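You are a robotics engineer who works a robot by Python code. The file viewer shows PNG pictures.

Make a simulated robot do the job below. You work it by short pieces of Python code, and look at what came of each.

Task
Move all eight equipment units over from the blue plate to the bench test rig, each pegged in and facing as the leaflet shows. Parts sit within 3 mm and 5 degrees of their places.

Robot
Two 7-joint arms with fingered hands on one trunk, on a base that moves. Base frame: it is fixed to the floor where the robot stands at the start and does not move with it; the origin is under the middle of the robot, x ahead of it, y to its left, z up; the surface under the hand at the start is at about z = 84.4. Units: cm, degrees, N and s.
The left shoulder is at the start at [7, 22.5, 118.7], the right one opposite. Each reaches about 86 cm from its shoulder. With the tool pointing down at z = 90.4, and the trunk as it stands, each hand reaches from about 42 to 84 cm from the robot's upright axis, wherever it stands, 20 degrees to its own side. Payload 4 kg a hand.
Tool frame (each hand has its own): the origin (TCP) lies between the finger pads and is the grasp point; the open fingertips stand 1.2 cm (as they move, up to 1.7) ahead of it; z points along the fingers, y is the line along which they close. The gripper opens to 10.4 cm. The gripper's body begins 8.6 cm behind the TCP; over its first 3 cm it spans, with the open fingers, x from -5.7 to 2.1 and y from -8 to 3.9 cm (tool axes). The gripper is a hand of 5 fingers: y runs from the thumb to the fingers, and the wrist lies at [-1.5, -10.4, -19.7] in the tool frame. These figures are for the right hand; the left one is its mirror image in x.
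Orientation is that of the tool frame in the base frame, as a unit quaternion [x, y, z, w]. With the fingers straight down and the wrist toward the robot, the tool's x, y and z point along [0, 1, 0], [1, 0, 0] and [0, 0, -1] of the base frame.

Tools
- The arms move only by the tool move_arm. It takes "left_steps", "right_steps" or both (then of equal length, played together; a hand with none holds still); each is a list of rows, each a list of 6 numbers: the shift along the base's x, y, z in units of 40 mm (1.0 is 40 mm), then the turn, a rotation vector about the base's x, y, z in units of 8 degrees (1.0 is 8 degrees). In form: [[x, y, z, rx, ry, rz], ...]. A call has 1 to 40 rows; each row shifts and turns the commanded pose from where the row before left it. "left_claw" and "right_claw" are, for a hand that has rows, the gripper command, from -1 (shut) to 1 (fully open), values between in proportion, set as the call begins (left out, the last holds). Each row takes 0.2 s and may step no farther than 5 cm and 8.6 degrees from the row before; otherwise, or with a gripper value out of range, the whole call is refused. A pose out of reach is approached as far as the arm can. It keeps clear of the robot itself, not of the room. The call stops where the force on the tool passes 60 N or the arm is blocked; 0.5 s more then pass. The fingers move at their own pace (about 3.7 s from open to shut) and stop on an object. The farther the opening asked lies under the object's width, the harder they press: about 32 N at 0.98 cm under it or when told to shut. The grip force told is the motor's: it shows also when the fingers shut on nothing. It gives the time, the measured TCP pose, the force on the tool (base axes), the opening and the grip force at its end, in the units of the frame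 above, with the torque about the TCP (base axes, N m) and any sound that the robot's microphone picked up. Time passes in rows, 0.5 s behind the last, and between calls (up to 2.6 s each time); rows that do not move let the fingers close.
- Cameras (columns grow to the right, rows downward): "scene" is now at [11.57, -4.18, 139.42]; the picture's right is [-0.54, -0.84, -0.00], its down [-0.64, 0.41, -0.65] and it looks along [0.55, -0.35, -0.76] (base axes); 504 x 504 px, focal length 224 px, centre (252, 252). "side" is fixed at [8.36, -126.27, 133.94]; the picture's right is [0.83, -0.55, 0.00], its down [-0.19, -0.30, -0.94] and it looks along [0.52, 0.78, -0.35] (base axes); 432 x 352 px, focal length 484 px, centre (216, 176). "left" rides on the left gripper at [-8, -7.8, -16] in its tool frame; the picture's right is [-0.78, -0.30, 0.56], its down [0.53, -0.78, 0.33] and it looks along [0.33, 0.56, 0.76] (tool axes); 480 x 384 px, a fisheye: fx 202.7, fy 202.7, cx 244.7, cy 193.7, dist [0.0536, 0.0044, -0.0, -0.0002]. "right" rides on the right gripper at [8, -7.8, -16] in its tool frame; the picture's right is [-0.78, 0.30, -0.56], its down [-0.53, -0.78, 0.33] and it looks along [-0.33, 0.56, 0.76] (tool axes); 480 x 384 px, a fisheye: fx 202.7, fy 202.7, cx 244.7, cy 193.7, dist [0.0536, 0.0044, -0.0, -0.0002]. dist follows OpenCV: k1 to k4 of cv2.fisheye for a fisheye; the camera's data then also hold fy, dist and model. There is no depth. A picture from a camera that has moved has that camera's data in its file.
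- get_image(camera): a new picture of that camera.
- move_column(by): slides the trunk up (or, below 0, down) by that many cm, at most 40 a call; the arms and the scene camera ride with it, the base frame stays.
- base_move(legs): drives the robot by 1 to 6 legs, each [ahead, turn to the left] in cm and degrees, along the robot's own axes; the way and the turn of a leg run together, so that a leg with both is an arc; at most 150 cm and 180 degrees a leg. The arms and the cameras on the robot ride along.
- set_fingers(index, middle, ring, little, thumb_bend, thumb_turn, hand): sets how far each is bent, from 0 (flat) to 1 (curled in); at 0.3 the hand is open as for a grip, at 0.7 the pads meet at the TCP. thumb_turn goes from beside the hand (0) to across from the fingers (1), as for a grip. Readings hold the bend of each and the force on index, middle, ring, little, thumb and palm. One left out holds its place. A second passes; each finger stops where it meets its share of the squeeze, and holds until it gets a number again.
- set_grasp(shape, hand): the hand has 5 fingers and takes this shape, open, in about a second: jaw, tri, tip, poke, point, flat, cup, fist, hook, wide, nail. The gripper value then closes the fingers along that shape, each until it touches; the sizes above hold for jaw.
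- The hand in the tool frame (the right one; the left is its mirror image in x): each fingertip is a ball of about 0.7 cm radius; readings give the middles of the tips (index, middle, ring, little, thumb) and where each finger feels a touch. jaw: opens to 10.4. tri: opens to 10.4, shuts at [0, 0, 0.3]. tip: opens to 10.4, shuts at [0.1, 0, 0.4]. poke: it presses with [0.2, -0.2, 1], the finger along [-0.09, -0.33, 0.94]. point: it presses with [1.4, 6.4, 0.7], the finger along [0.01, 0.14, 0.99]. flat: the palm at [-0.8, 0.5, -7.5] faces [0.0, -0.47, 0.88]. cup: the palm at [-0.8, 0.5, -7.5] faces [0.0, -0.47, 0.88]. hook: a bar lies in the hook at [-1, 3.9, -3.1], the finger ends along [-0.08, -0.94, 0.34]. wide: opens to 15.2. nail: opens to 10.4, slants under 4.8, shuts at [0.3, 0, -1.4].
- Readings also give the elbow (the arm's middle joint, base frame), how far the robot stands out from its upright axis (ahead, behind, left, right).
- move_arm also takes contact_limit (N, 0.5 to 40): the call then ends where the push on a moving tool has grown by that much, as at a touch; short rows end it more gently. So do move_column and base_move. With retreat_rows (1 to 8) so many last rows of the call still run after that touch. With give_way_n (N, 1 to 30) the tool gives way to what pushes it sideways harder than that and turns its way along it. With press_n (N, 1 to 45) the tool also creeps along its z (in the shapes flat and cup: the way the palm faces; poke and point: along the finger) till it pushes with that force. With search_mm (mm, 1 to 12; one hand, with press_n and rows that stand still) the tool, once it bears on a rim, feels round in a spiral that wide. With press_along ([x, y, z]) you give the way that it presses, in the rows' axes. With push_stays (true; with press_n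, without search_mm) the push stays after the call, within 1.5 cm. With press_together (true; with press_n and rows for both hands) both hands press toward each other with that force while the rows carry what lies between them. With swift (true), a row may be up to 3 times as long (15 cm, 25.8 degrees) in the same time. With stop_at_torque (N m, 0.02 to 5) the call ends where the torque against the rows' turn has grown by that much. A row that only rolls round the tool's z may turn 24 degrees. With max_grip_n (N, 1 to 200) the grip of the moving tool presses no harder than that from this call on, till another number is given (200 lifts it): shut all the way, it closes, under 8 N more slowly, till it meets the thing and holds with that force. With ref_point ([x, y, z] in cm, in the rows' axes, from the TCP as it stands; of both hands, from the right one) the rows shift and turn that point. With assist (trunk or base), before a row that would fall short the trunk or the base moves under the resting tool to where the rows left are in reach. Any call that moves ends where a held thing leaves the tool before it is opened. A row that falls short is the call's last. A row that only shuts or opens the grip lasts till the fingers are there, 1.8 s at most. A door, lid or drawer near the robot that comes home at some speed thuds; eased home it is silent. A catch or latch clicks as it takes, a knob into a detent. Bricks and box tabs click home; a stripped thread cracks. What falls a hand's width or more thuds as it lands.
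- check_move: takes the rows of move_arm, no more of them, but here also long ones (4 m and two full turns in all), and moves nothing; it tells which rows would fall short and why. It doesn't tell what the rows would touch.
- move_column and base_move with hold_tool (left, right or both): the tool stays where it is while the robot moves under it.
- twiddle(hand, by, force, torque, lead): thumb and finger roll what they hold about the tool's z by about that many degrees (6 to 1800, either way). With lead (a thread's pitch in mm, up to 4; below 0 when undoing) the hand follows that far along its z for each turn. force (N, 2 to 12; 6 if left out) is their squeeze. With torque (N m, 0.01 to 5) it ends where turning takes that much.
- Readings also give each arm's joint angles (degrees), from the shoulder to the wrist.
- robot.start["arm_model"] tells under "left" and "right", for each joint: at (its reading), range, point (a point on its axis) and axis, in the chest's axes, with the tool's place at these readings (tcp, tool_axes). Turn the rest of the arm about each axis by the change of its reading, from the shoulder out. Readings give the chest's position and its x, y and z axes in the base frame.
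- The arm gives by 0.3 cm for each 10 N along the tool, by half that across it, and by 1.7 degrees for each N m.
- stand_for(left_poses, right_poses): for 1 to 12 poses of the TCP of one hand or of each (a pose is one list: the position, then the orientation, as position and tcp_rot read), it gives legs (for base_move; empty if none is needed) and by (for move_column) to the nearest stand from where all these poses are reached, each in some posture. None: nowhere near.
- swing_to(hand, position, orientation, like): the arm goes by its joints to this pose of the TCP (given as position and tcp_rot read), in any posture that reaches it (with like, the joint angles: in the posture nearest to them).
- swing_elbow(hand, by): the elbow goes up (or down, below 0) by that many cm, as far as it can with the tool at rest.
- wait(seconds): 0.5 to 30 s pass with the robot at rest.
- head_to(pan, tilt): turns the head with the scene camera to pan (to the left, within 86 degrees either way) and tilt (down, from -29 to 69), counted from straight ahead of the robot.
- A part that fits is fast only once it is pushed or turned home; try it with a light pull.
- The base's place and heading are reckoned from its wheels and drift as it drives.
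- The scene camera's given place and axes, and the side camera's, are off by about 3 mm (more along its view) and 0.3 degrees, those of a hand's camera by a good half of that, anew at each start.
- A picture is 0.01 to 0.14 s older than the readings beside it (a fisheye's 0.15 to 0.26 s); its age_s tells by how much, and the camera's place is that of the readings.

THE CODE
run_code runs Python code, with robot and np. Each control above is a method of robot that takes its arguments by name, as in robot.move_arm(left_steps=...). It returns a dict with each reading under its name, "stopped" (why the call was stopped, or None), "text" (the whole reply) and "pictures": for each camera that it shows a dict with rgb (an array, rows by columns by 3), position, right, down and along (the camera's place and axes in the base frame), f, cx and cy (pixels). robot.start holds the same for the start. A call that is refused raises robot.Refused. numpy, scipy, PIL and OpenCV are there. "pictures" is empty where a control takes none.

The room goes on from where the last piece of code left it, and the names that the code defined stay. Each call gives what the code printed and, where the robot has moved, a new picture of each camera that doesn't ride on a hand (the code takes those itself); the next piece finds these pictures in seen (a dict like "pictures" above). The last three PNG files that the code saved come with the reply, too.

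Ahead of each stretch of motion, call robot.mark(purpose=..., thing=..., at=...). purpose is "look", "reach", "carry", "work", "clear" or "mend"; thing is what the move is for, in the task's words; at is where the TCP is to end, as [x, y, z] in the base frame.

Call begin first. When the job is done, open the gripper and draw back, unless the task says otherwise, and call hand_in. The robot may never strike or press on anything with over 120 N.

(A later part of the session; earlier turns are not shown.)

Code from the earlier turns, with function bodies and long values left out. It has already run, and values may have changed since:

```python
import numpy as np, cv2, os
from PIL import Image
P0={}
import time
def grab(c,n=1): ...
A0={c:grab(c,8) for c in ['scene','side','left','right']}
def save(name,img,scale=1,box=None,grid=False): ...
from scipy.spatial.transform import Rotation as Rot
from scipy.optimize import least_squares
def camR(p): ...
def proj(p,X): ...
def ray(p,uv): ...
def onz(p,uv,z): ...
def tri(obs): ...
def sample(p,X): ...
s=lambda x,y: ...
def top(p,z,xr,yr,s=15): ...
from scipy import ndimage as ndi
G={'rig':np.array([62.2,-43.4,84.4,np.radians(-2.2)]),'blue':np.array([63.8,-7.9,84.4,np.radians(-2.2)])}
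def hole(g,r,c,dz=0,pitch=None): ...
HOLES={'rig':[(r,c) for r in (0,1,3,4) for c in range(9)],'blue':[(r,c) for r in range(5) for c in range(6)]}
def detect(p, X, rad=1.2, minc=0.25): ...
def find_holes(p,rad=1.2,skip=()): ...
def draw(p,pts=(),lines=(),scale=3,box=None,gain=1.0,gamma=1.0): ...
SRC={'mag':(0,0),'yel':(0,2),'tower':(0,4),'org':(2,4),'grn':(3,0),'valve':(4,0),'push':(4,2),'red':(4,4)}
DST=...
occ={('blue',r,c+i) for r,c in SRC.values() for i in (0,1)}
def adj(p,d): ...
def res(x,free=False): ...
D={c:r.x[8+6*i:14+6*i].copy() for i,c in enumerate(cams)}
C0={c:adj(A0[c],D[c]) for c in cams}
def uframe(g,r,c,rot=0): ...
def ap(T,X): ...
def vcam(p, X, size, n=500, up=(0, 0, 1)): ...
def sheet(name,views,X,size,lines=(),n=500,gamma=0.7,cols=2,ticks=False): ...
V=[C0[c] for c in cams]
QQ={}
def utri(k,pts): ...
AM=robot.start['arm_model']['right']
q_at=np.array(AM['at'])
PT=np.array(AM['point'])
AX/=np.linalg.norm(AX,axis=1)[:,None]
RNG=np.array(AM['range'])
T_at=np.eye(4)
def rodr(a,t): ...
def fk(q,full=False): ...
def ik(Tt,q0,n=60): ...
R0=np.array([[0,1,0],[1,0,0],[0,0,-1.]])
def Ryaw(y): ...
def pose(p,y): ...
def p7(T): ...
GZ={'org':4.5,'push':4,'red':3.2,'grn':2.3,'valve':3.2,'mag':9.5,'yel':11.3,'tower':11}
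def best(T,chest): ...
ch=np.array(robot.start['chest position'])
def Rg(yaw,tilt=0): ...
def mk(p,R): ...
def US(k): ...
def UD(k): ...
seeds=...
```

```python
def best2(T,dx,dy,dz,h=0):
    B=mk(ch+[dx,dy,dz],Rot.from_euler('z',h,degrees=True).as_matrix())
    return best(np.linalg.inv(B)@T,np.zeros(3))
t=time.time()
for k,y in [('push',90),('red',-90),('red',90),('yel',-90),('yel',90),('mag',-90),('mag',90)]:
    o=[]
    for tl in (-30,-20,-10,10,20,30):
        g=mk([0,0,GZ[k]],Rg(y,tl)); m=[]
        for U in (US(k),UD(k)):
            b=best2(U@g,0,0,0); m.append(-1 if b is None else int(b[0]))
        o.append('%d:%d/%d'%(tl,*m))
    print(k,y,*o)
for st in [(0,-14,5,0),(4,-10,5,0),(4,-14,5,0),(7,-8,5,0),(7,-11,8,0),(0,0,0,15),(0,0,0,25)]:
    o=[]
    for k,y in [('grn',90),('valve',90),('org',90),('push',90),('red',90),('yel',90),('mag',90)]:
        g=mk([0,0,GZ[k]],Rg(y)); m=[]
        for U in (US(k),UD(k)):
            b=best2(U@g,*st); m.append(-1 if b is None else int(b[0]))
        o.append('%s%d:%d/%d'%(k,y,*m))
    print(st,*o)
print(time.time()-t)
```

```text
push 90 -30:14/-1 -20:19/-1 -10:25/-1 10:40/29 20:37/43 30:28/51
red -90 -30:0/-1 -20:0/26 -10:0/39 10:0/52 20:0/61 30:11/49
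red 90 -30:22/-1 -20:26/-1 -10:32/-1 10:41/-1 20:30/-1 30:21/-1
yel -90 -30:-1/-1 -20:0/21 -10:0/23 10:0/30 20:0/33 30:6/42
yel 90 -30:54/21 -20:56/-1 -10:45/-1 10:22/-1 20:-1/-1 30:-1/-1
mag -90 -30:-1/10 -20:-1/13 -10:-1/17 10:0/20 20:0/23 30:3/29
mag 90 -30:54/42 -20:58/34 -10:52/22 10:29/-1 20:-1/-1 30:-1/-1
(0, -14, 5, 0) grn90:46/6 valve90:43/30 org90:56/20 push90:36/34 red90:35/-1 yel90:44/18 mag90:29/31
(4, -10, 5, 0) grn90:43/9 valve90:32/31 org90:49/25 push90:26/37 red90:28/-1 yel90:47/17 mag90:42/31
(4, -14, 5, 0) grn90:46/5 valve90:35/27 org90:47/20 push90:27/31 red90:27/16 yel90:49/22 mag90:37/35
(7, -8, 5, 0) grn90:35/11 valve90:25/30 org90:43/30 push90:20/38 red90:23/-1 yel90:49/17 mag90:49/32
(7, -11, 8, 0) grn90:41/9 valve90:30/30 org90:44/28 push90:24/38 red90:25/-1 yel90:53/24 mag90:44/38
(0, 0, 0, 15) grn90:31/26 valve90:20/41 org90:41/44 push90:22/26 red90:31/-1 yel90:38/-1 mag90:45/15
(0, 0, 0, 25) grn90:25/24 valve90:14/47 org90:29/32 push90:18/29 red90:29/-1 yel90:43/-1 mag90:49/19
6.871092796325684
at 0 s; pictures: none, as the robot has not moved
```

```python
from scipy.spatial.transform import Slerp
LAST=robot.start
def Tm(r=None,h='right'):
    r=r or LAST; return mk(np.array(r[h+'_position'],float),Rot.from_quat(r[h+'_tcp_rot']).as_matrix())
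def path(Ts,vmax=3.2,wmax=7.0,blend=2.0,nmin=2,n=None):
    # polyline of poses -> rounded, eased rows
    P=np.array([T[:3,3] for T in Ts]); Rs=Rot.from_matrix(np.array([T[:3,:3] for T in Ts]))
    d=np.maximum(np.linalg.norm(np.diff(P,axis=0),axis=1)/vmax,np.degrees((Rs[1:]*Rs[:-1].inv()).magnitude())/wmax)+1e-6
    S=np.r_[0,np.cumsum(d)]; L=S[-1]; sl=Slerp(S,Rs)
    def pos(s_):
        for i in range(1,len(S)-1):
            b=min(blend/vmax,d[i-1]/2,d[i]/2)
            if abs(s_-S[i])<b:
                u=(s_-S[i]+b)/(2*b); a=P[i]-(P[i]-P[i-1])*b/d[i-1]; c=P[i]+(P[i+1]-P[i])*b/d[i]
                return (1-u)**2*a+2*u*(1-u)*P[i]+u*u*c
        return np.array([np.interp(s_,S,P[:,j]) for j in range(3)])
    prof=lambda n:np.minimum(1,np.minimum(np.arange(n)+1,n-np.arange(n))/3.0)
    if n is None:
        n=nmin
        while prof(n).sum()<L: n+=1
    ss=np.clip(np.r_[0,np.cumsum(prof(n))]/prof(n).sum()*L,0,L)
    pp=np.array([pos(x) for x in ss]); rr=sl(ss)
    rows=np.hstack([np.diff(pp,axis=0)/4,np.degrees((rr[1:]*rr[:-1].inv()).as_rotvec())/8])
    return rows.tolist()
def rep(r,tips=True):
    T=Tm(r); e=Rot.from_matrix(T[:3,:3]@R0.T).as_euler('zyx',degrees=True)
    print('t',r['clock'],'stop',r['stopped'],'| p',T[:3,3],'yaw,ry,rx',e.round(2),'| F',r['right_wrist_force'],'M',r['right_moment'],'| w',r['right_gripper_width'],'g',r['right_grip_force'],r['right_finger forces'])
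    if tips: print('   tips',r['right_fingertips'],'bend',r['right_bend'],'q',r['right_joint angles'],'chest',r['chest position'])
    extra=[l for l in r['text'].split('\n') if l.split(':')[0] not in robot.start]
    if extra: print('   ',extra)
LOG=[]
def do(fn,tips=True,**kw):
    global LAST
    r=fn(**kw); LAST=r; LOG.append({k:v for k,v in r.items() if k!='pictures'}); rep(r,tips); return r
def claw(w): return float(np.clip(2*w/10.4-1,-1,1))
def up(T,dz,dx=0,dy=0):
    T=T.copy(); T[:3,3]+=[dx,dy,dz]; return T
g=mk([-0.15,0,2.7],Rg(90))
Ts=US('grn')@g; Td=UD('grn')@g
rows=path([Tm(),up(Ts,14),up(Ts,6)],blend=5)
print(len(rows)); print(robot.check_move(right_steps=rows)['text'])
def longrows(Ts):
    return [list(map(float,np.r_[(b[:3,3]-a[:3,3])/4,np.degrees(Rot.from_matrix(b[:3,:3]@a[:3,:3].T).as_rotvec())/8])) for a,b in zip(Ts[:-1],Ts[1:])]
for k in ('grn','valve','org','push'):
    g=mk([0,0,GZ[k]],Rg(90,10 if k=='push' else 0)); a=US(k)@g; b=UD(k)@g
    mid=pose((a[:3,3]+b[:3,3])/2+[0,0,10],-2)
    r=robot.check_move(right_steps=longrows([Tm(),up(a,14),a,up(a,10),mid,up(b,10),b])); print(k,r['text'])
```

```text
18
every row is in reach
right fingertips at the last pose, as now bent (base frame): [[47.9, -4.2, 92.7], [49.6, -4.1, 92.6], [51.3, -4.2, 93.0], [52.8, -4.4, 94.9], [48.1, -15.9, 92.9]]
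grn every row is in reach
right fingertips at the last pose, as now bent (base frame): [[42.4, -56.1, 86.3], [40.7, -56.1, 86.2], [39.0, -56.0, 86.6], [37.5, -55.8, 88.5], [42.2, -44.3, 86.5]]
valve every row is in reach
right fingertips at the last pose, as now bent (base frame): [[61.8, -71.8, 87.2], [60.1, -71.8, 87.1], [58.4, -71.8, 87.5], [56.9, -71.5, 89.4], [61.6, -60.1, 87.4]]
org every row is in reach
right fingertips at the last pose, as now bent (base frame): [[46.8, -71.2, 88.5], [45.1, -71.3, 88.4], [43.4, -71.2, 88.8], [41.9, -71.0, 90.7], [46.6, -59.5, 88.7]]
push every row is in reach
right fingertips at the last pose, as now bent (base frame): [[56.5, -81.6, 88.2], [54.8, -81.6, 87.8], [53.1, -81.6, 87.9], [51.3, -81.3, 89.5], [56.3, -69.9, 88.2]]
at 0 s; pictures: scene, side
```

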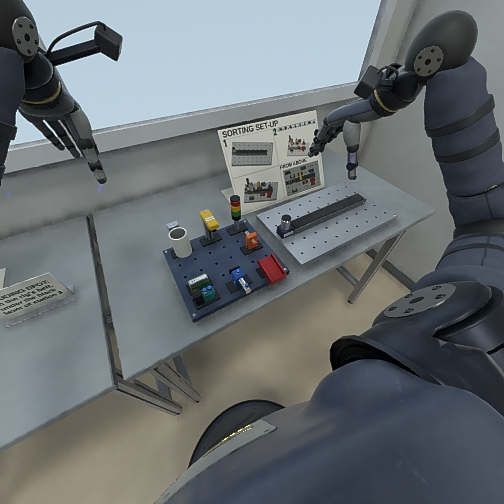

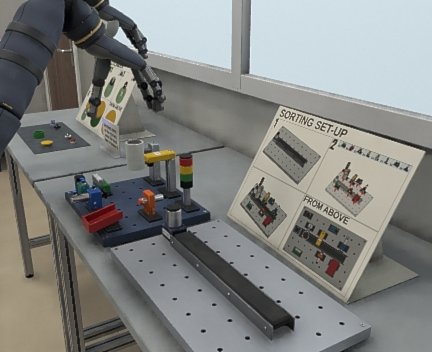

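```python
g=mk([-0.15,0,2.7],Rg(90)); Ts=US('grn')@g
robot.mark(purpose='reach',thing='green terminal block unit',at=Ts[:3,3].tolist())
do(robot.set_grasp,shape='tri',hand='right')
rows=path([Tm(),up(Ts,14),up(Ts,6)],blend=5)
r=do(robot.move_arm,right_steps=rows,right_claw=claw(7.8))
print(up(Ts,6)[:3,3], r['pictures'].keys())
def snap(cs=('scene','side','left','right'),n=2):
    out={}
    for c in cs:
        p=grab(c,n if c in('left','right') else 1)
        if c in('scene','side'): p['cx']-=.5; p['cy']-=.5
        raw=dict(p); p=adj(p,D[c]); p['raw']=raw; p['name']=c; p['T']=Tm(); out[c]=p
    return out
S1=snap()
save('a.png',255*(S1['right']['rgb']/255)**0.8,2.2)
_=sheet('b.png',[S1[c] for c in ('scene','side','left')],Tm()[:3,3]+[0,0,2],28,n=420,cols=3)
```

```text
t 0.9 stop None | p [ 41.81 -44.37 114.53] yaw,ry,rx [-0.   -0.08 -0.08] | F [0.1, -0.5, -0.7] M [0.02, -0.01, 0.01] | w 10.22 g 0.1 [0.1, 0.1, 0.0, 0.1, 0.0, 0.0]
   tips [[0.83, 5.87, 0.35], [-0.92, 5.91, 0.3], [-2.45, -0.8, -4.95], [-3.55, -0.86, -5.55], [0.04, -5.91, 0.16]] bend [0.31, 0.3, 0.92, 0.92, 0.3, 0.97] q [24.1, 72.9, 20.9, 116.2, 78.0, -103.7, 19.7] chest [-0.15, 0.0, 118.65]
t 5.0 stop None | p [ 48.4  -10.15  92.95] yaw,ry,rx [87.82  0.11  0.  ] | F [0.3, 0.2, 0.0] M [0.01, 0.01, 0.01] | w 7.89 g 0.0 [0.1, 0.0, 0.1, 0.0, 0.0, 0.1]
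   tips [[0.9, 4.55, 0.42], [-0.85, 4.53, 0.37], [-2.54, -0.7, -5.56], [-3.66, -0.81, -6.2], [0.02, -4.73, 0.33]] bend [0.4, 0.4, 0.95, 0.96, 0.39, 0.99] q [46.0, 33.5, -39.5, 103.2, 80.7, -87.1, -37.3] chest [-0.02, -0.02, 118.63]
    ["right joints allow a turn about the tool's z of: [100.0, -150.0]"]
[48.203 -9.935 93.045] dict_keys([])
at 5 s; pictures: scene, side, a.png, b.png
```

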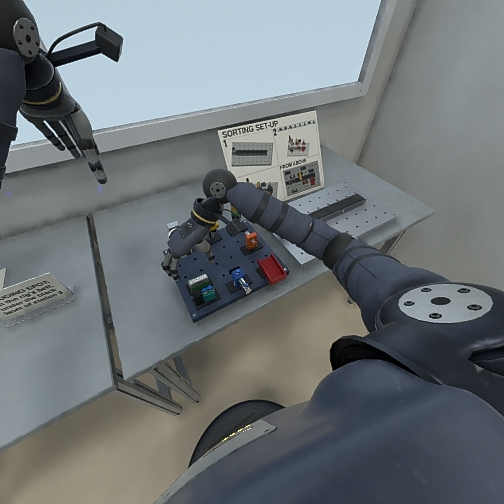

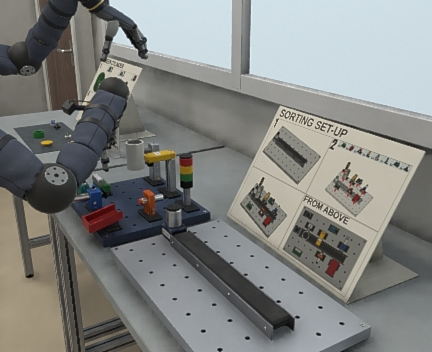

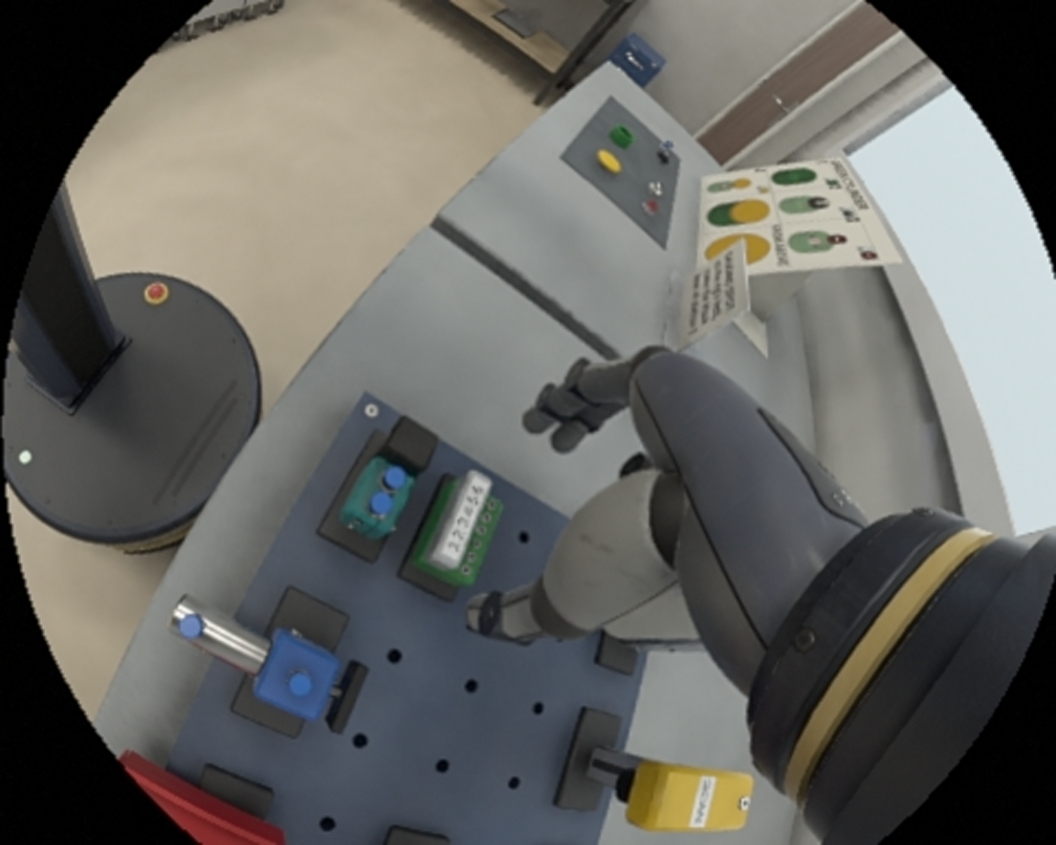

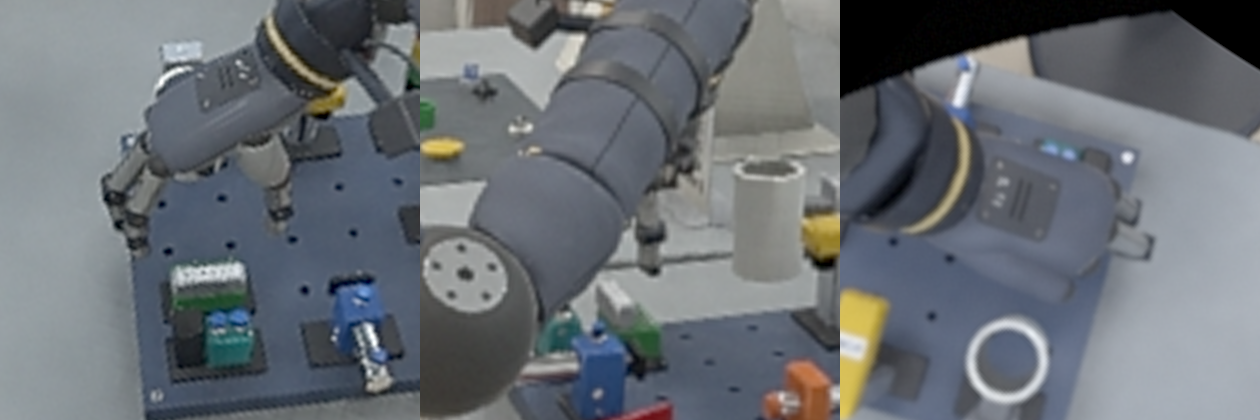

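```python
def box(x0,x1,y0,y1,z0,z1): return ('box',np.array([[x,y,z] for x in (x0,x1) for y in (y0,y1) for z in (z0,z1)],float))
def cyl(a,b,r): return ('cyl',np.array(a,float),np.array(b,float),r)
FOOT=box(-1.7,1.7,-3.4,3.4,0,0.6)
redb=box(-5.47,2.43,-2.55,2.55,0,2.1)[1]; redb[:,2]+=0.6+(redb[:,0]+5.47)*1.6/7.9
MOD={'grn':[FOOT,box(-1.55,1.55,-2.7,2.7,.6,2.6),box(-1.5,-.3,-2.7,2.7,2.6,4.7)],
'valve':[FOOT,box(-1.05,1.05,.9,2.9,.6,5.1),box(-1.1,1.1,-2.5,.9,.6,3.85)],
'org':[FOOT,box(-.8,.8,-1.8,1.8,.6,6.2),cyl([-2.55,0,4.4],[3.5,0,4.4],.75)],
'push':[FOOT,box(-1.4,1.4,-1.4,1.4,.6,5.3),cyl([-5.6,0,4],[-1.4,0,4],.75)],
'red':[FOOT,('box',redb)],
'mag':[FOOT,box(-.5,1.6,-1.55,1.55,.6,11.4),cyl([-5,0,5.5],[-5,0,12.5],2.4)],
'yel':[FOOT,box(-.4,1.6,-1,1,.6,10.2),box(-6.2,1.6,-1.5,1.5,10.2,11.8)],
'tower':[FOOT,cyl([0,0,.6],[0,0,5.6],.9),cyl([0,0,5.6],[0,0,13.55],1.5)]}
BE=[(0,1),(2,3),(4,5),(6,7),(0,2),(1,3),(4,6),(5,7),(0,4),(1,5),(2,6),(3,7)]
BF=[(0,1,2,3),(4,5,6,7),(0,1,4,5),(2,3,6,7),(0,2,4,6),(1,3,5,7)]
def edges(parts,T,eye):
    out=[]
    for ip,pt in enumerate(parts):
        if pt[0]=='box':
            Vv=ap(T,pt[1]); c=Vv.mean(0); vis=[]
            for f in BF:
                n=np.cross(Vv[f[1]]-Vv[f[0]],Vv[f[2]]-Vv[f[0]]); fc=Vv[list(f)].mean(0); n*=np.sign(n@(fc-c))
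                if n@(eye-fc)>0: vis.append(f)
            for ie,(a,b) in enumerate(BE):
                if any(a in f and b in f for f in vis): out.append((Vv[a],Vv[b],(ip,ie)))
        else:
            a,b=ap(T,pt[1]),ap(T,pt[2]); r=pt[3]; ax=(b-a)/np.linalg.norm(b-a); e=eye-a; e=e-ax*(e@ax); d=np.linalg.norm(e); e/=d; n=np.cross(ax,e)
            cs=min(r/d,1); sn=np.sqrt(1-cs*cs)
            for sg in (-1,1): o=r*(e*cs+sg*n*sn); out.append((a+o,b+o,(ip,20+sg)))
            for c,sg in ((a,-1),(b,1)):
                full=(eye-c)@ax*sg>0; th=np.linspace(-np.pi,np.pi,17) if full else np.linspace(-1,1,9)*np.arccos(cs)
                pts=c+r*(np.outer(np.cos(th),e)+np.outer(np.sin(th),n))
                out+=[(pts[i],pts[i+1],(ip,30+sg)) for i in range(len(pts)-1)]
    return out
def holelines(col=(0,255,255),r=0.4):
    th=np.linspace(0,2*np.pi,9); out=[]
    for k in G:
        for rr,c in HOLES[k]:
            pts=hole(G[k],rr,c)+r*np.stack([np.cos(th),np.sin(th),0*th],1); out+=[(pts[i],pts[i+1],col) for i in range(8)]
    return out
def show(name,views,X,size,items,n=500,cols=2,gamma=0.65,extra=()):
    ims=[]
    for p in views:
        q=vcam(p,X,size,n); L=[(a,b,col) for parts,T,col in items for a,b,_ in edges(parts,T,p['position'])]
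        ims.append(draw(q,lines=L+[l for l in extra if np.linalg.norm(l[0]-X)<size*1.5],scale=1,gamma=gamma))
    while len(ims)%cols: ims.append(ims[0]*0)
    out=np.vstack([np.hstack(ims[i:i+cols]) for i in range(0,len(ims),cols)])
    if name: Image.fromarray(out).save(name)
    return out
def pnp(p,sp=0.3,sr=0.4,rad=0.9,verbose=True):
    o=find_holes(p,rad,occ)
    if len(o)<3: print(p.get('name'),'few holes'); return p
    X=np.array([hole(G[k],r,c) for k,r,c,uv in o]); U=np.array([x[3] for x in o])
    f=lambda d:np.r_[((proj(adj(p,d),X)-U)/0.15).ravel(),d[:3]/sp,d[3:]/np.radians(sr)]
    r=least_squares(f,np.zeros(6),loss='soft_l1'); r=least_squares(f,r.x,loss='cauchy',f_scale=2); q=adj(p,r.x); q['obs']=o
    e=np.linalg.norm(proj(q,X)-U,axis=1)
    if verbose: print(p.get('name'),'n',len(o),'dpos(base)',(q['position']-p['position']).round(2),'drot',np.degrees(r.x[3:]).round(2),'err med/max',np.median(e).round(2),e.max().round(2),'mean shift',(onz(p,U,G['rig'][2])-X)[e<0.6].mean(0)[:2].round(2))
    return q
S1p={c:pnp(S1[c]) for c in S1}
print(ap(np.linalg.inv(Tm()),S1['right']['raw']['position']),ap(np.linalg.inv(Tm(robot.start)),P0['right']['position']))
print(camR(S1['right']['raw'])@Tm()[:3,:3],camR(P0['right'])@Tm(robot.start)[:3,:3]); print(LAST['robot x, y, heading'])
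Y=(255,255,0)
_=show('a.png',[S1p['right']],ap(US('grn'),[-2.5,0,2]),13,[(MOD[k],US(k),Y) for k in ('grn','valve')],n=900,cols=1)
_=show('b.png',[S1p['right']],ap(US('push'),[-1,0,3]),12,[(MOD[k],US(k),Y) for k in ('push',)],n=700,cols=1,extra=holelines())
```

```text
scene n 27 dpos(base) [-0.02  0.04 -0.09] drot [0.07 0.02 0.  ] err med/max 0.08 0.45 mean shift [-0.01  0.01]
side n 33 dpos(base) [-0.01 -0.   -0.01] drot [ 0.01  0.01 -0.  ] err med/max 0.07 0.24 mean shift [-0. -0.]
left n 5 dpos(base) [-0.01 -0.03  0.07] drot [-0.04 -0.04  0.01] err med/max 0.04 0.16 mean shift [0.01 0.  ]
right n 8 dpos(base) [-0.16  0.4   0.28] drot [ 0.06  0.07 -0.01] err med/max 0.05 0.14 mean shift [ 0.01 -0.42]
[  7.902  -7.795 -15.974] [  8.068  -7.458 -15.882]
[[-0.776  0.295 -0.558]
 [-0.534 -0.778  0.332]
 [-0.336  0.555  0.761]] [[-0.778  0.296 -0.554]
 [-0.533 -0.778  0.333]
 [-0.332  0.555  0.763]]
[0.08, -0.06, 0.2]
at 5 s; pictures: a.png, b.png
```

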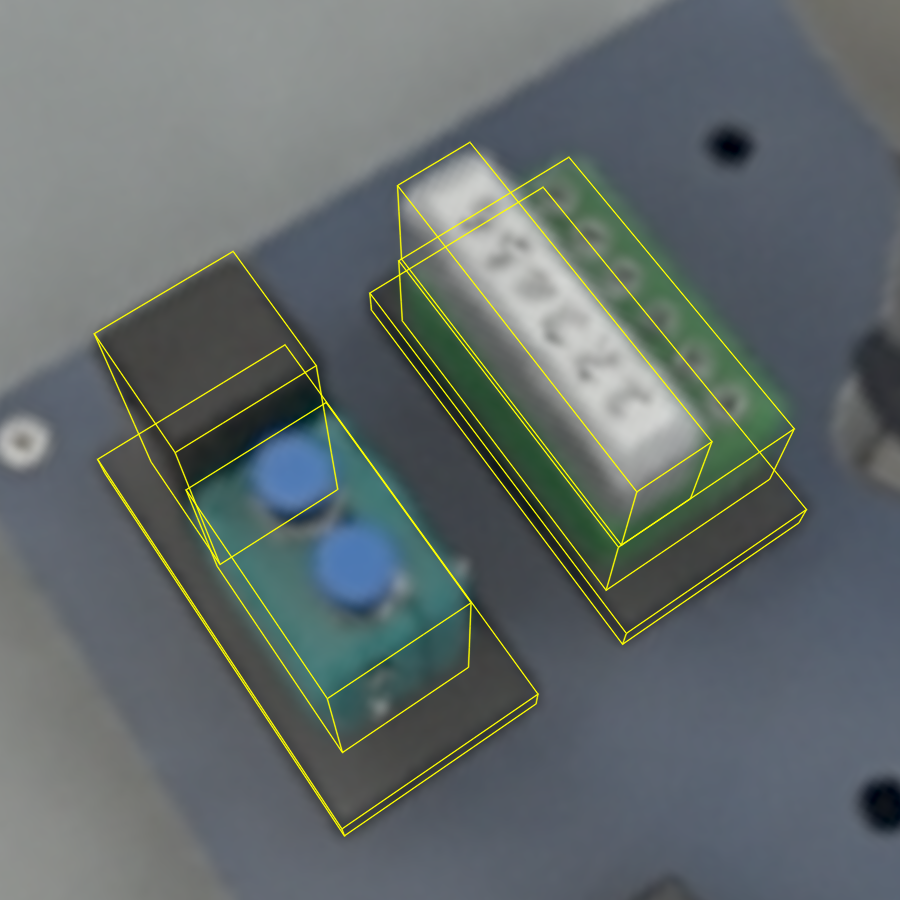

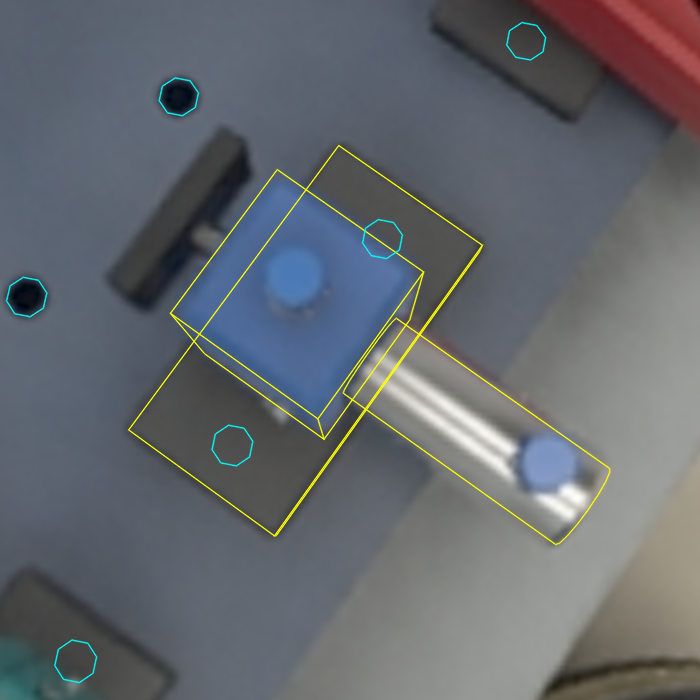

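```python
for i in range(3):
    r=robot.get_image(camera='right'); p=r['pictures']['right']; print(p['position'],p['along'],r.get('right_position'),r['text'][:200])
print(A0['right']['position'],P0['right']['position'])
print('cam in tool (pnp):',ap(np.linalg.inv(Tm()),S1p['right']['position']),ap(np.linalg.inv(Tm(robot.start)),C0['right']['position']))
print(camR(S1p['right'])@Tm()[:3,:3],camR(C0['right'])@Tm(robot.start)[:3,:3])
def tiplines(T,eye,tips=None,col=(255,0,0),idx=(0,1,4)):
    tips=np.array(tips if tips is not None else LAST['right_fingertips']); out=[]; th=np.linspace(0,2*np.pi,13)
    for i in idx:
        c=ap(T,tips[i]); a=c-eye; a/=np.linalg.norm(a); u=np.cross(a,[0,0,1]); u/=np.linalg.norm(u); v=np.cross(a,u)
        pts=c+0.7*(np.outer(np.cos(th),u)+np.outer(np.sin(th),v)); out+=[(pts[j],pts[j+1],col) for j in range(12)]
    return out
ims=[show(None,[p],Tm()[:3,3],14,[],n=600,cols=1,extra=tiplines(Tm(),p['position'])) for p in (S1p['right'],S1['right']['raw'],S1p['scene'],S1p['side'])]
Image.fromarray(np.vstack([np.hstack(ims[:2]),np.hstack(ims[2:])])).save('a.png')
```

```text
[ 40.24 -17.64 108.94] [ 0.355  0.542 -0.762] None taken
[ 40.24 -17.64 108.94] [ 0.355  0.542 -0.762] None taken
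[ 40.24 -17.64 108.94] [ 0.355  0.542 -0.762] None taken
[ 34.33 -36.28 130.39] [ 34.33 -36.28 130.39]
cam in tool (pnp): [  7.809  -7.379 -16.334] [  7.796  -7.437 -15.963]
[[-0.776  0.295 -0.558]
 [-0.534 -0.777  0.333]
 [-0.335  0.556  0.76 ]] [[-0.778  0.296 -0.553]
 [-0.533 -0.777  0.334]
 [-0.331  0.555  0.763]]
at 5 s; pictures: a.png
```

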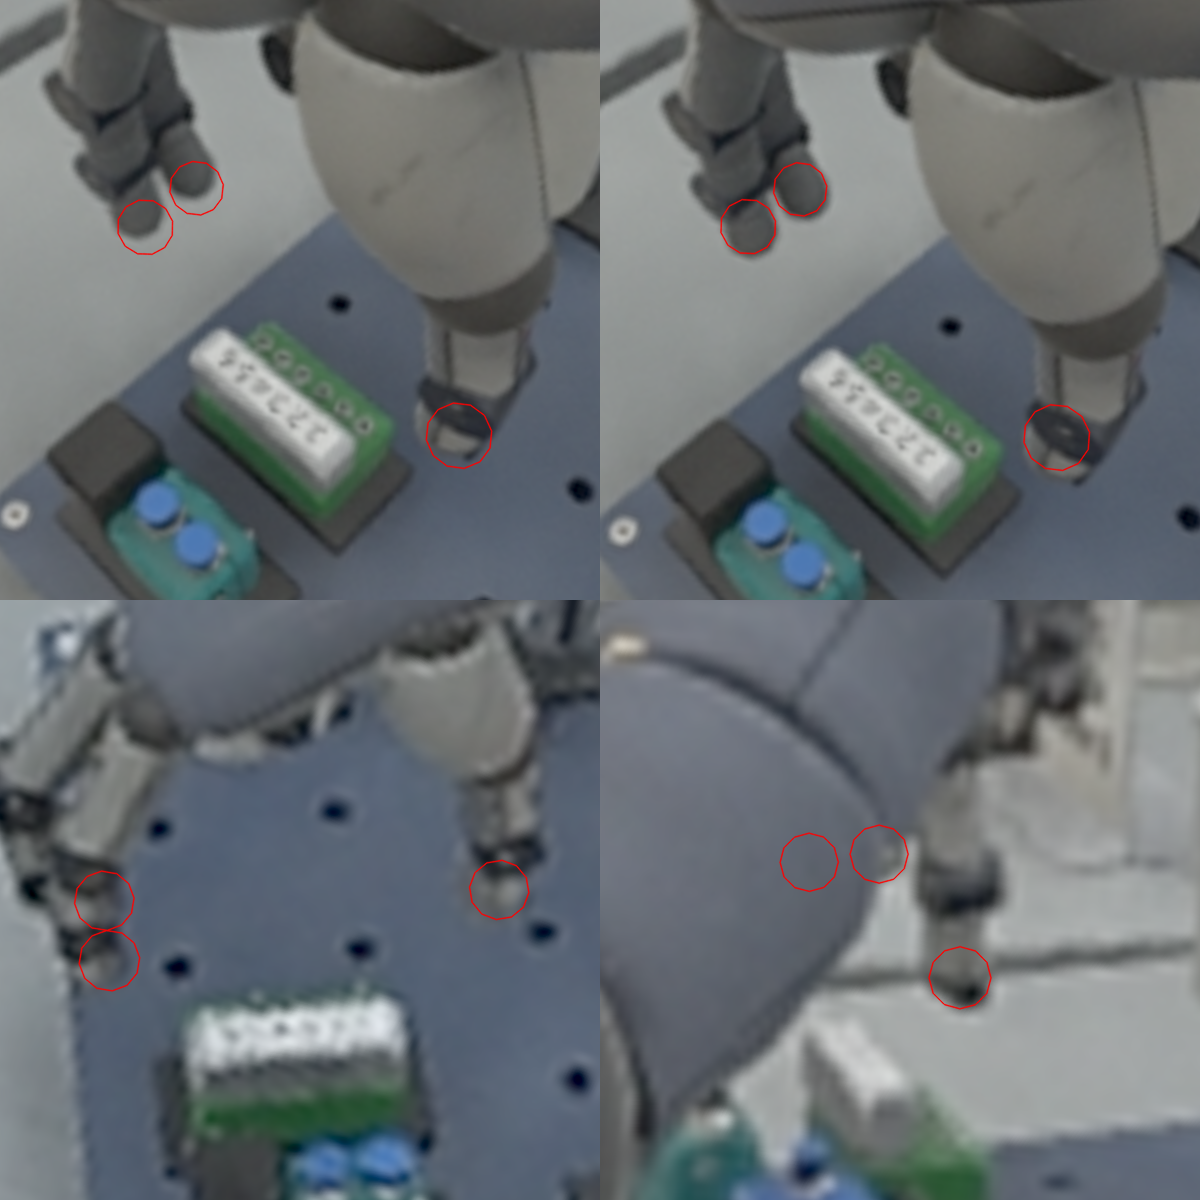

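```python
Rm=(camR(S1['right']['raw'])@Tm()[:3,:3]); 
MOUNT=mk([7.95,-7.8,-16],Rm.T)
def Tcam(p): return mk(p['position'],camR(p).T)
def setcam(p,T):
    q=dict(p); q['position']=T[:3,3].copy(); q['right'],q['down'],q['along']=T[:3,:3].T.copy(); return q
inv=np.linalg.inv
def Tvis(p): return Tcam(p)@inv(MOUNT)
def d6(A,B):
    return np.r_[B[:3,3]-A[:3,3],np.degrees(Rot.from_matrix(B[:3,:3]@A[:3,:3].T).as_rotvec())].round(2)
Tv=Tvis(S1p['right']); print('vis-read',d6(Tm(),Tv))
HIST=[(Tm(),S1['right']['raw'],Tv)]
Ts=US('grn')@mk([0,0.08,2.25],Rg(90)); print(d6(Tv,Ts))
rows=path([Tv,up(Ts,3),Ts],vmax=1.6)
print(len(rows))
r=do(robot.move_arm,right_steps=rows)
OFF=Tv[:3,3]-HIST[-1][0][:3,3]
def hsnap(n=3,sp=0.4,sr=0.15):
    global OFF
    raw=grab('right',n); T=Tm(); T[:3,3]+=OFF
    T1=T@MOUNT; T1[:3,:3]=Rot.from_matrix([T1[:3,:3],camR(raw).T]).mean().as_matrix()
    p=setcam(raw,T1); p['name']='right'; p['raw']=raw; p['tips']=np.array(LAST['right_fingertips']); p['T']=Tm()
    q=pnp(p,sp,sr); q['prior']=p; Tv=Tvis(q); OFF=Tv[:3,3]-Tm()[:3,3]; HIST.append((Tm(),raw,Tv))
    print('vis TCP',Tv[:3,3].round(2),'vis-read',d6(Tm(),Tv),'vis-rawcam',d6(Tvis(raw),Tv))
    return q
h2=hsnap(); print('to target',d6(Tvis(h2),Ts))
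_=show('a.png',[h2],Ts[:3,3],16,[(MOD['grn'],US('grn'),Y)],n=800,cols=1,extra=tiplines(Tvis(h2),h2['position'])+holelines())
```

```text
vis-read [0.15 0.44 0.34 0.08 0.02 0.04]
[-0.19 -0.15 -6.69 -0.08 -0.14  0.06]
7
t 6.8 stop None | p [ 48.07 -10.05  86.57] yaw,ry,rx [87.82  0.   -0.  ] | F [-0.8, -0.1, -0.9] M [-0.01, 0.04, 0.01] | w 7.89 g 0.0 [0.1, 0.0, 0.1, 0.1, 0.1, 0.0]
   tips [[0.9, 4.55, 0.42], [-0.85, 4.53, 0.37], [-2.54, -0.7, -5.56], [-3.66, -0.81, -6.2], [0.02, -4.73, 0.33]] bend [0.4, 0.4, 0.95, 0.96, 0.39, 0.99] q [39.5, 33.8, -41.6, 100.5, 76.9, -80.9, -43.2] chest [-0.02, -0.01, 118.63]
    ["right joints allow a turn about the tool's z of: [130.0, -150.0]"]
right n 6 dpos(base) [ 0.15 -0.18 -0.45] drot [-0.02 -0.02 -0.02] err med/max 0.03 0.08 mean shift [0.22 0.16]
vis TCP [48.34 -9.79 86.45] vis-read [ 0.27  0.26 -0.12 -0.01  0.06  0.02] vis-rawcam [ 0.28  0.21  0.11 -0.06 -0.06 -0.01]
to target [ 0.01 -0.07  0.14  0.01 -0.06  0.08]
at 7 s; pictures: scene, side, a.png
```

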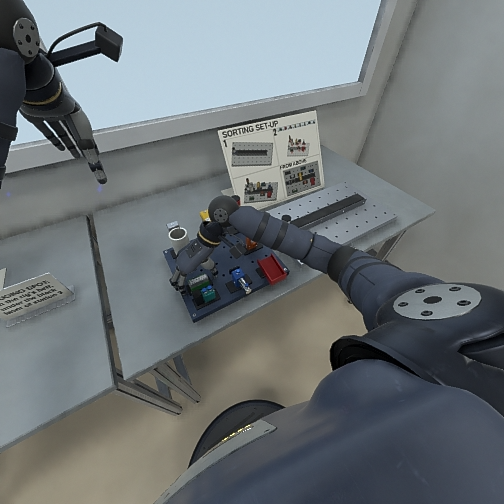

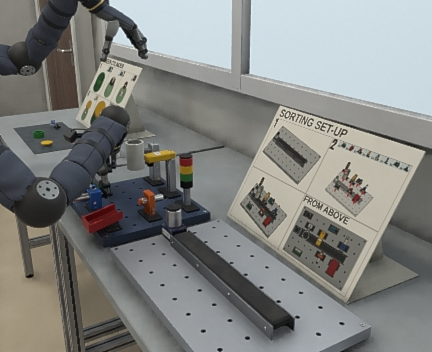

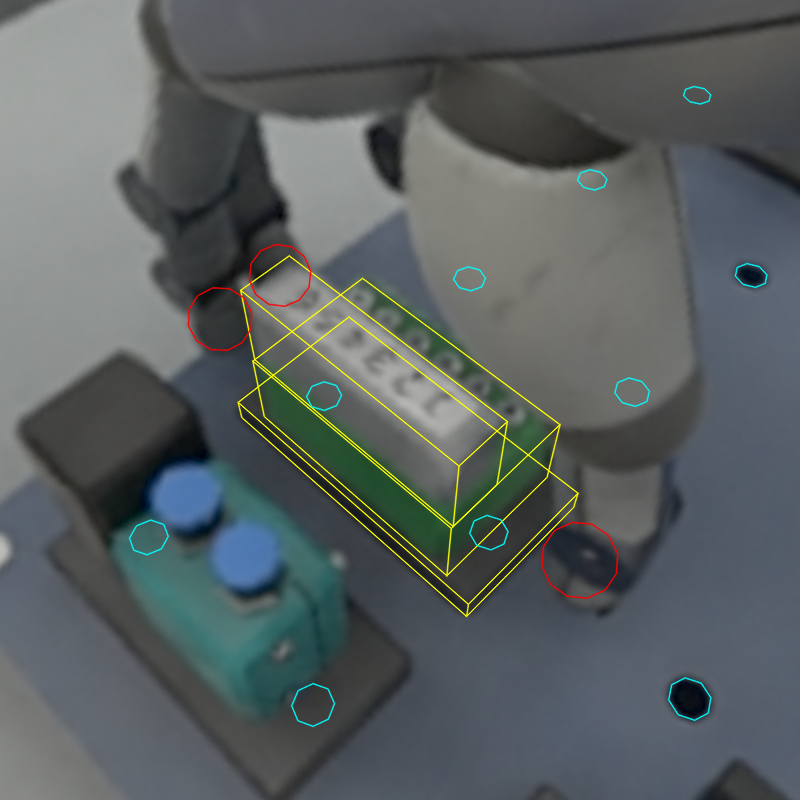

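```python
Z=[0.]*6
r=do(robot.move_arm,right_steps=[[0,-0.05/4,0.14/4,0,0,0]]+[Z]*5,right_claw=-1,max_grip_n=20)
print(r['text'])
h3=hsnap(4)
_=show('a.png',[h3],Ts[:3,3],13,[(MOD['grn'],US('grn'),Y)],n=700,cols=1,extra=tiplines(Tvis(h3),h3['position']))
```

```text
t 8.4 stop None | p [ 48.26 -10.22  86.5 ] yaw,ry,rx [87.82  0.   -0.  ] | F [-0.1, 1.8, -0.3] M [0.03, -0.02, 0.0] | w 5.01 g 17.3 [1.2, 1.0, 0.0, 0.0, 0.3, 0.0]
   tips [[0.96, 3.14, 0.42], [-0.89, 3.31, 0.4], [-2.54, -0.7, -5.56], [-3.66, -0.81, -6.2], [0.04, -3.27, 0.31]] bend [0.5, 0.5, 0.95, 0.96, 0.52, 1.0] q [39.6, 33.7, -41.5, 100.3, 77.0, -80.9, -43.3] chest [-0.02, -0.03, 118.63]
    ['left_mean force: [-0.27, 0.08, 0.04]', 'right_mean force: [-0.07, 0.79, 0.1]', 'right_touch: [[0.89, 2.71, 0.42], [-0.86, 2.66, 0.3], -, -, -]', "right joints allow a turn about the tool's z of: [130.0, -150.0]"]
clock: 8.4
left_position: [61.14, -0.97, 118.08]
left_tcp_rot: [0.707, 0.707, 0.0, 0.0]
left_wrist_force: [-0.4, -0.6, 0.2]
left_mean force: [-0.27, 0.08, 0.04]
left_moment: [0.03, -0.01, 0.01]
left_gripper_width: 10.37
left_grip_force: 0.0
left_shape: jaw
left_bend: [0.3, 0.3, 0.3, 0.3, 0.3, 0.97]
left_finger forces: [0.1, 0.0, 0.0, 0.0, 0.1, 0.0]
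left_fingertips: [[-0.57, 5.78, 0.3], [1.15, 5.93, 0.46], [2.78, 6.05, 0.03], [4.25, 5.68, -1.92], [-0.07, -5.91, 0.17]]
left_joint angles: [84.2, -0.7, -42.6, 77.4, 32.1, -112.6, 45.9]
left_elbow: [39.88, 20.94, 116.68]
right_position: [48.26, -10.22, 86.5]
right_tcp_rot: [0.019, 1.0, 0.0, 0.0]
right_wrist_force: [-0.1, 1.8, -0.3]
right_mean force: [-0.07, 0.79, 0.1]
right_moment: [0.03, -0.02, 0.0]
right_gripper_width: 5.01
right_grip_force: 17.3
right_shape: tri
right_bend: [0.5, 0.5, 0.95, 0.96, 0.52, 1.0]
right_finger forces: [1.2, 1.0, 0.0, 0.0, 0.3, 0.0]
right_fingertips: [[0.96, 3.14, 0.42], [-0.89, 3.31, 0.4], [-2.54, -0.7, -5.56], [-3.66, -0.81, -6.2], [0.04, -3.27, 0.31]]
right_touch: [[0.89, 2.71, 0.42], [-0.86, 2.66, 0.3], -, -, -]
right_joint angles: [39.6, 33.7, -41.5, 100.3, 77.0, -80.9, -43.3]
right_elbow: [26.11, -39.53, 98.06]
right joints allow a turn about the tool's z of: [130.0, -150.0]
trunk travel left (down, up): [-68.2, 25.8]
robot x, y, heading: [0.08, -0.06, 0.2]
stands out: [68.7, 27.0, 30.8, 47.8]
chest position: [-0.02, -0.03, 118.63]
chest axes: [[1.0, 0.0001, -0.0001], [-0.0001, 1.0, 0.0002], [0.0001, -0.0002, 1.0]]
head pan, tilt: [-32.4, 49.5]
right n 6 dpos(base) [-0.12  0.23  0.  ] drot [-0.01 -0.04 -0.04] err med/max 0.09 0.15 mean shift [ 0.12 -0.22]
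vis TCP [48.38 -9.73 86.37] vis-read [ 0.12  0.49 -0.13 -0.02  0.09  0.06] vis-rawcam [ 0.29  0.42 -0.01 -0.05 -0.08  0.01]
at 8 s; pictures: scene, side, a.png
```

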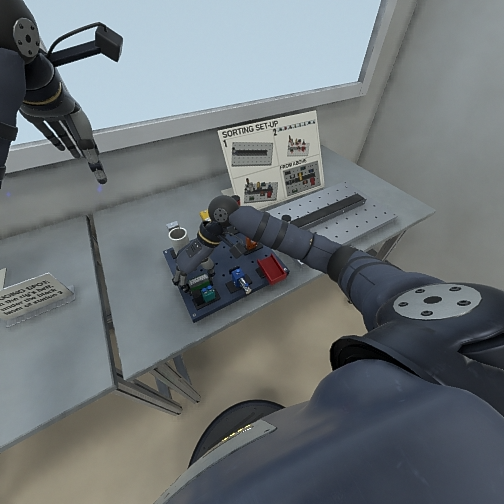

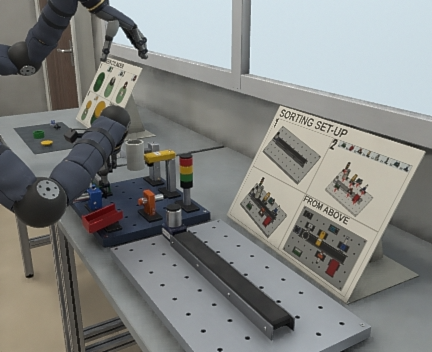

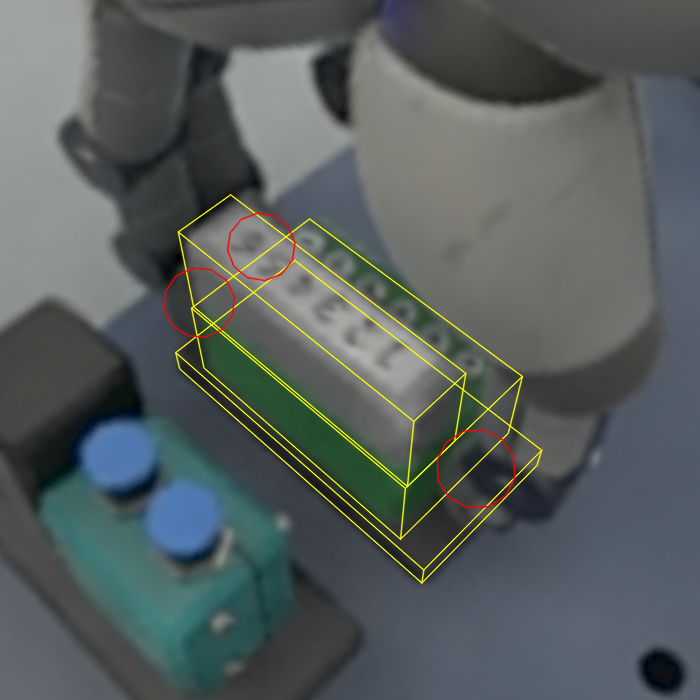

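```python
def inside(pt,X,m=0.03):
    if pt[0]=='box':
        Vv=pt[1]; B=np.array([Vv[4]-Vv[0],Vv[2]-Vv[0],Vv[1]-Vv[0]]); u=(X-Vv[0])@inv(B); L=np.linalg.norm(B,axis=1)
        return ((u*L>m)&((1-u)*L>m)).all(-1)
    a,b,r=pt[1:]; ax=b-a; L=np.linalg.norm(ax); ax=ax/L; t=(X-a)@ax
    return (t>m)&(t<L-m)&(np.linalg.norm(X-a-t[...,None]*ax,axis=-1)<r-m-0.02*r)
def handcaps(tips):
    t=np.array(tips); C=[]
    for i in (0,1):
        k=np.array([t[i,0],0.45*t[i,1]+3.3,-3.6]); C+=[(t[i],k,0.9),(k,np.array([t[i,0],2.5,-8]),1.1)]
    k=np.array([0.2,0.6*t[4,1]-1.9,-4.0]); C+=[(t[4]+[0,0,.2],k,0.9),(k+[0,0,-.8],np.array([0.2,-3.5,-9]),1.9),(np.array([-1.5,1,-9.5]),np.array([-1.5,-10,-19]),3.8),(np.array([-4,1.5,-4]),np.array([-4,0,-8]),2.2)]
    return C
def capd(X,a,b):
    t=np.clip((X-a)@(b-a)/((b-a)@(b-a)),0,1); return np.linalg.norm(X-a-t[...,None]*(b-a),axis=-1)
def segs(parts,T,p,Th=None,tips=None,L=0.7,others=()):
    eye=p['position']; out=[]; Ti=inv(T); ts=np.r_[np.arange(0.06,6,0.08),np.arange(6,16,0.3)]
    caps=handcaps(tips) if Th is not None else []
    for a,b,idx in edges(parts,T,eye):
        n=max(1,int(round(np.linalg.norm(b-a)/L)))
        for i in range(n):
            s0=a+(b-a)*(i+.1)/n; s1=a+(b-a)*(i+.9)/n; m=(s0+s1)/2; d=eye-m; d/=np.linalg.norm(d); X=m+ts[:,None]*d
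            if np.linalg.norm(proj(p,s0)-proj(p,s1))<1.2: continue
            Xl=ap(Ti,X)
            if any(inside(pt,Xl).any() for pt in parts): continue
            if any(inside(pt,ap(inv(To),X),-0.15).any() for po,To in others for pt in po): continue
            if caps:
                Xh=ap(inv(Th),X)
                if any((capd(Xh,c0,c1)<r_).any() for c0,c1,r_ in caps): continue
            out.append((ap(Ti,s0),ap(Ti,s1),idx))
    return out
def gimg(p):
    if 'g' not in p: p['g']=(255*(np.clip(np.asarray(p['rgb'],np.float32),1,255)/255)**0.6).astype(np.float32)
    return p['g']
def findedge(p,a,b,rng=2.0,ming=2.5):
    ua,ub=proj(p,a),proj(p,b); t=ub-ua; t/=np.linalg.norm(t); n=np.array([-t[1],t[0]])
    off=np.arange(-rng-1,rng+1.01,0.125); P=(ua+(ub-ua)*np.linspace(0,1,7)[:,None])[:,None,:]+off[None,:,None]*n
    pr=cv2.remap(gimg(p),P[...,0].astype(np.float32),P[...,1].astype(np.float32),cv2.INTER_CUBIC).mean(0)
    dv=ndi.gaussian_filter1d(pr,3,axis=0,order=1)*8
    lum=dv@np.array([.3,.59,.11]); gm=np.sqrt(lum**2+0.5*((dv-lum[:,None])**2).mean(1))
    pk=[i for i in range(1,len(off)-1) if gm[i]>=gm[i-1] and gm[i]>gm[i+1] and abs(off[i])<=rng and gm[i]>ming]
    if not pk: return None
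    i=max(pk,key=lambda i:np.sqrt(gm[i])*np.exp(-0.5*(off[i]/(0.7*rng))**2))
    o=off[i]+0.125*0.5*(gm[i-1]-gm[i+1])/(gm[i-1]-2*gm[i]+gm[i+1])
    return (ua+ub)/2+o*n,n,gm[i],o
def refsegs(parts,T,p,Th,tips,rng=1.3,others=()):
    out=[]
    for a,b,idx in segs(parts,T,p,Th,tips,others=others):
        A,B=ap(T,a),ap(T,b); f=findedge(p,A,B,rng,3.0)
        if f is None: continue
        m=(A+B)/2; sh=p['position']+ray(p,f[0])*np.linalg.norm(m-p['position'])-m; sh=sh@T[:3,:3]
        out.append((a+sh,b+sh,idx))
    return out
def pert(T,d,c):
    R=Rot.from_rotvec(d[3:]).as_matrix(); return mk(c+R@(T[:3,3]-c)+d[:3],R@T[:3,:3])
def fit(vs,T0,c,sp=0.12,sr=2.0,rngs=(2.5,1.8,1.2,1.0),d0=None,verbose=True):
    d=np.zeros(6) if d0 is None else np.array(d0,float)
    for rng in rngs:
        T=pert(T0,d,c); M=[]
        for p,sg,sig in vs:
            m=[((a+b)/2,)+f[:3] for a,b,idx in sg for f in [findedge(p,ap(T,a),ap(T,b),rng)] if f is not None]
            if m: M.append((p,)+tuple(np.array(x) for x in zip(*m))+(sig,))
        def f(d):
            T=pert(T0,d,c)
            return np.concatenate([((proj(p,ap(T,X))-U)*N).sum(1)/(sig*np.sqrt(1+(5/W)**2)) for p,X,U,N,W,sig in M])
        def fr(d):
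            e=f(d); e=np.sign(e)*1.5*np.sqrt(np.log1p((e/1.5)**2)); return np.r_[e,d[:3]/sp,d[3:]/np.radians(sr)]
        if rng>1.5: d=least_squares(lambda d:np.r_[f(d),d[:3]/sp,d[3:]/np.radians(sr)],d,loss='soft_l1').x
        r=least_squares(fr,d); d=r.x
    sd=np.sqrt(np.diag(inv(r.jac.T@r.jac)))
    if verbose: print('fit n',[len(m[1]) for m in M],'d',d[:3].round(2),np.degrees(d[3:]).round(2),'sd',sd[:3].round(3),np.degrees(sd[3:]).round(2),'med res',np.median(np.abs(f(d))).round(2))
    return pert(T0,d,c)
REF=refsegs(MOD['grn'],US('grn'),h2,Tvis(h2),h3['tips'])
print(len(REF))
h4=hsnap(4)
for h in (h2,h3,h4): Tu=fit([(h,REF,0.25)],US('grn'),Tvis(h)[:3,3])
Gc=(0,255,0)
def seglines(sg,T,col=Gc): return [(ap(T,a),ap(T,b),col) for a,b,_ in sg]
Image.fromarray(np.hstack([show(None,[h2],Ts[:3,3],10,[],n=600,cols=1,extra=seglines(REF,US('grn'))),show(None,[h4],Ts[:3,3],10,[],n=600,cols=1,extra=seglines(REF,Tu))])).save('a.png')
```

```text
67
right n 6 dpos(base) [ 0.03 -0.    0.02] drot [-0.01 -0.03 -0.03] err med/max 0.09 0.13 mean shift [-0.04  0.01]
vis TCP [48.38 -9.73 86.37] vis-read [ 0.12  0.49 -0.13 -0.02  0.09  0.05] vis-rawcam [ 0.29  0.42 -0.01 -0.05 -0.08  0.  ]
fit n [67] d [ 0.  0. -0.] [-0. -0. -0.] sd [0.015 0.016 0.034] [0.23 0.16 0.13] med res 0.02
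fit n [65] d [-0.02 -0.07  0.02] [-0.2  -0.08 -0.43] sd [0.016 0.018 0.037] [0.25 0.17 0.14] med res 0.28
fit n [65] d [-0.02 -0.07  0.03] [-0.15 -0.13 -0.43] sd [0.016 0.018 0.038] [0.25 0.18 0.14] med res 0.37
at 8 s; pictures: a.png
```

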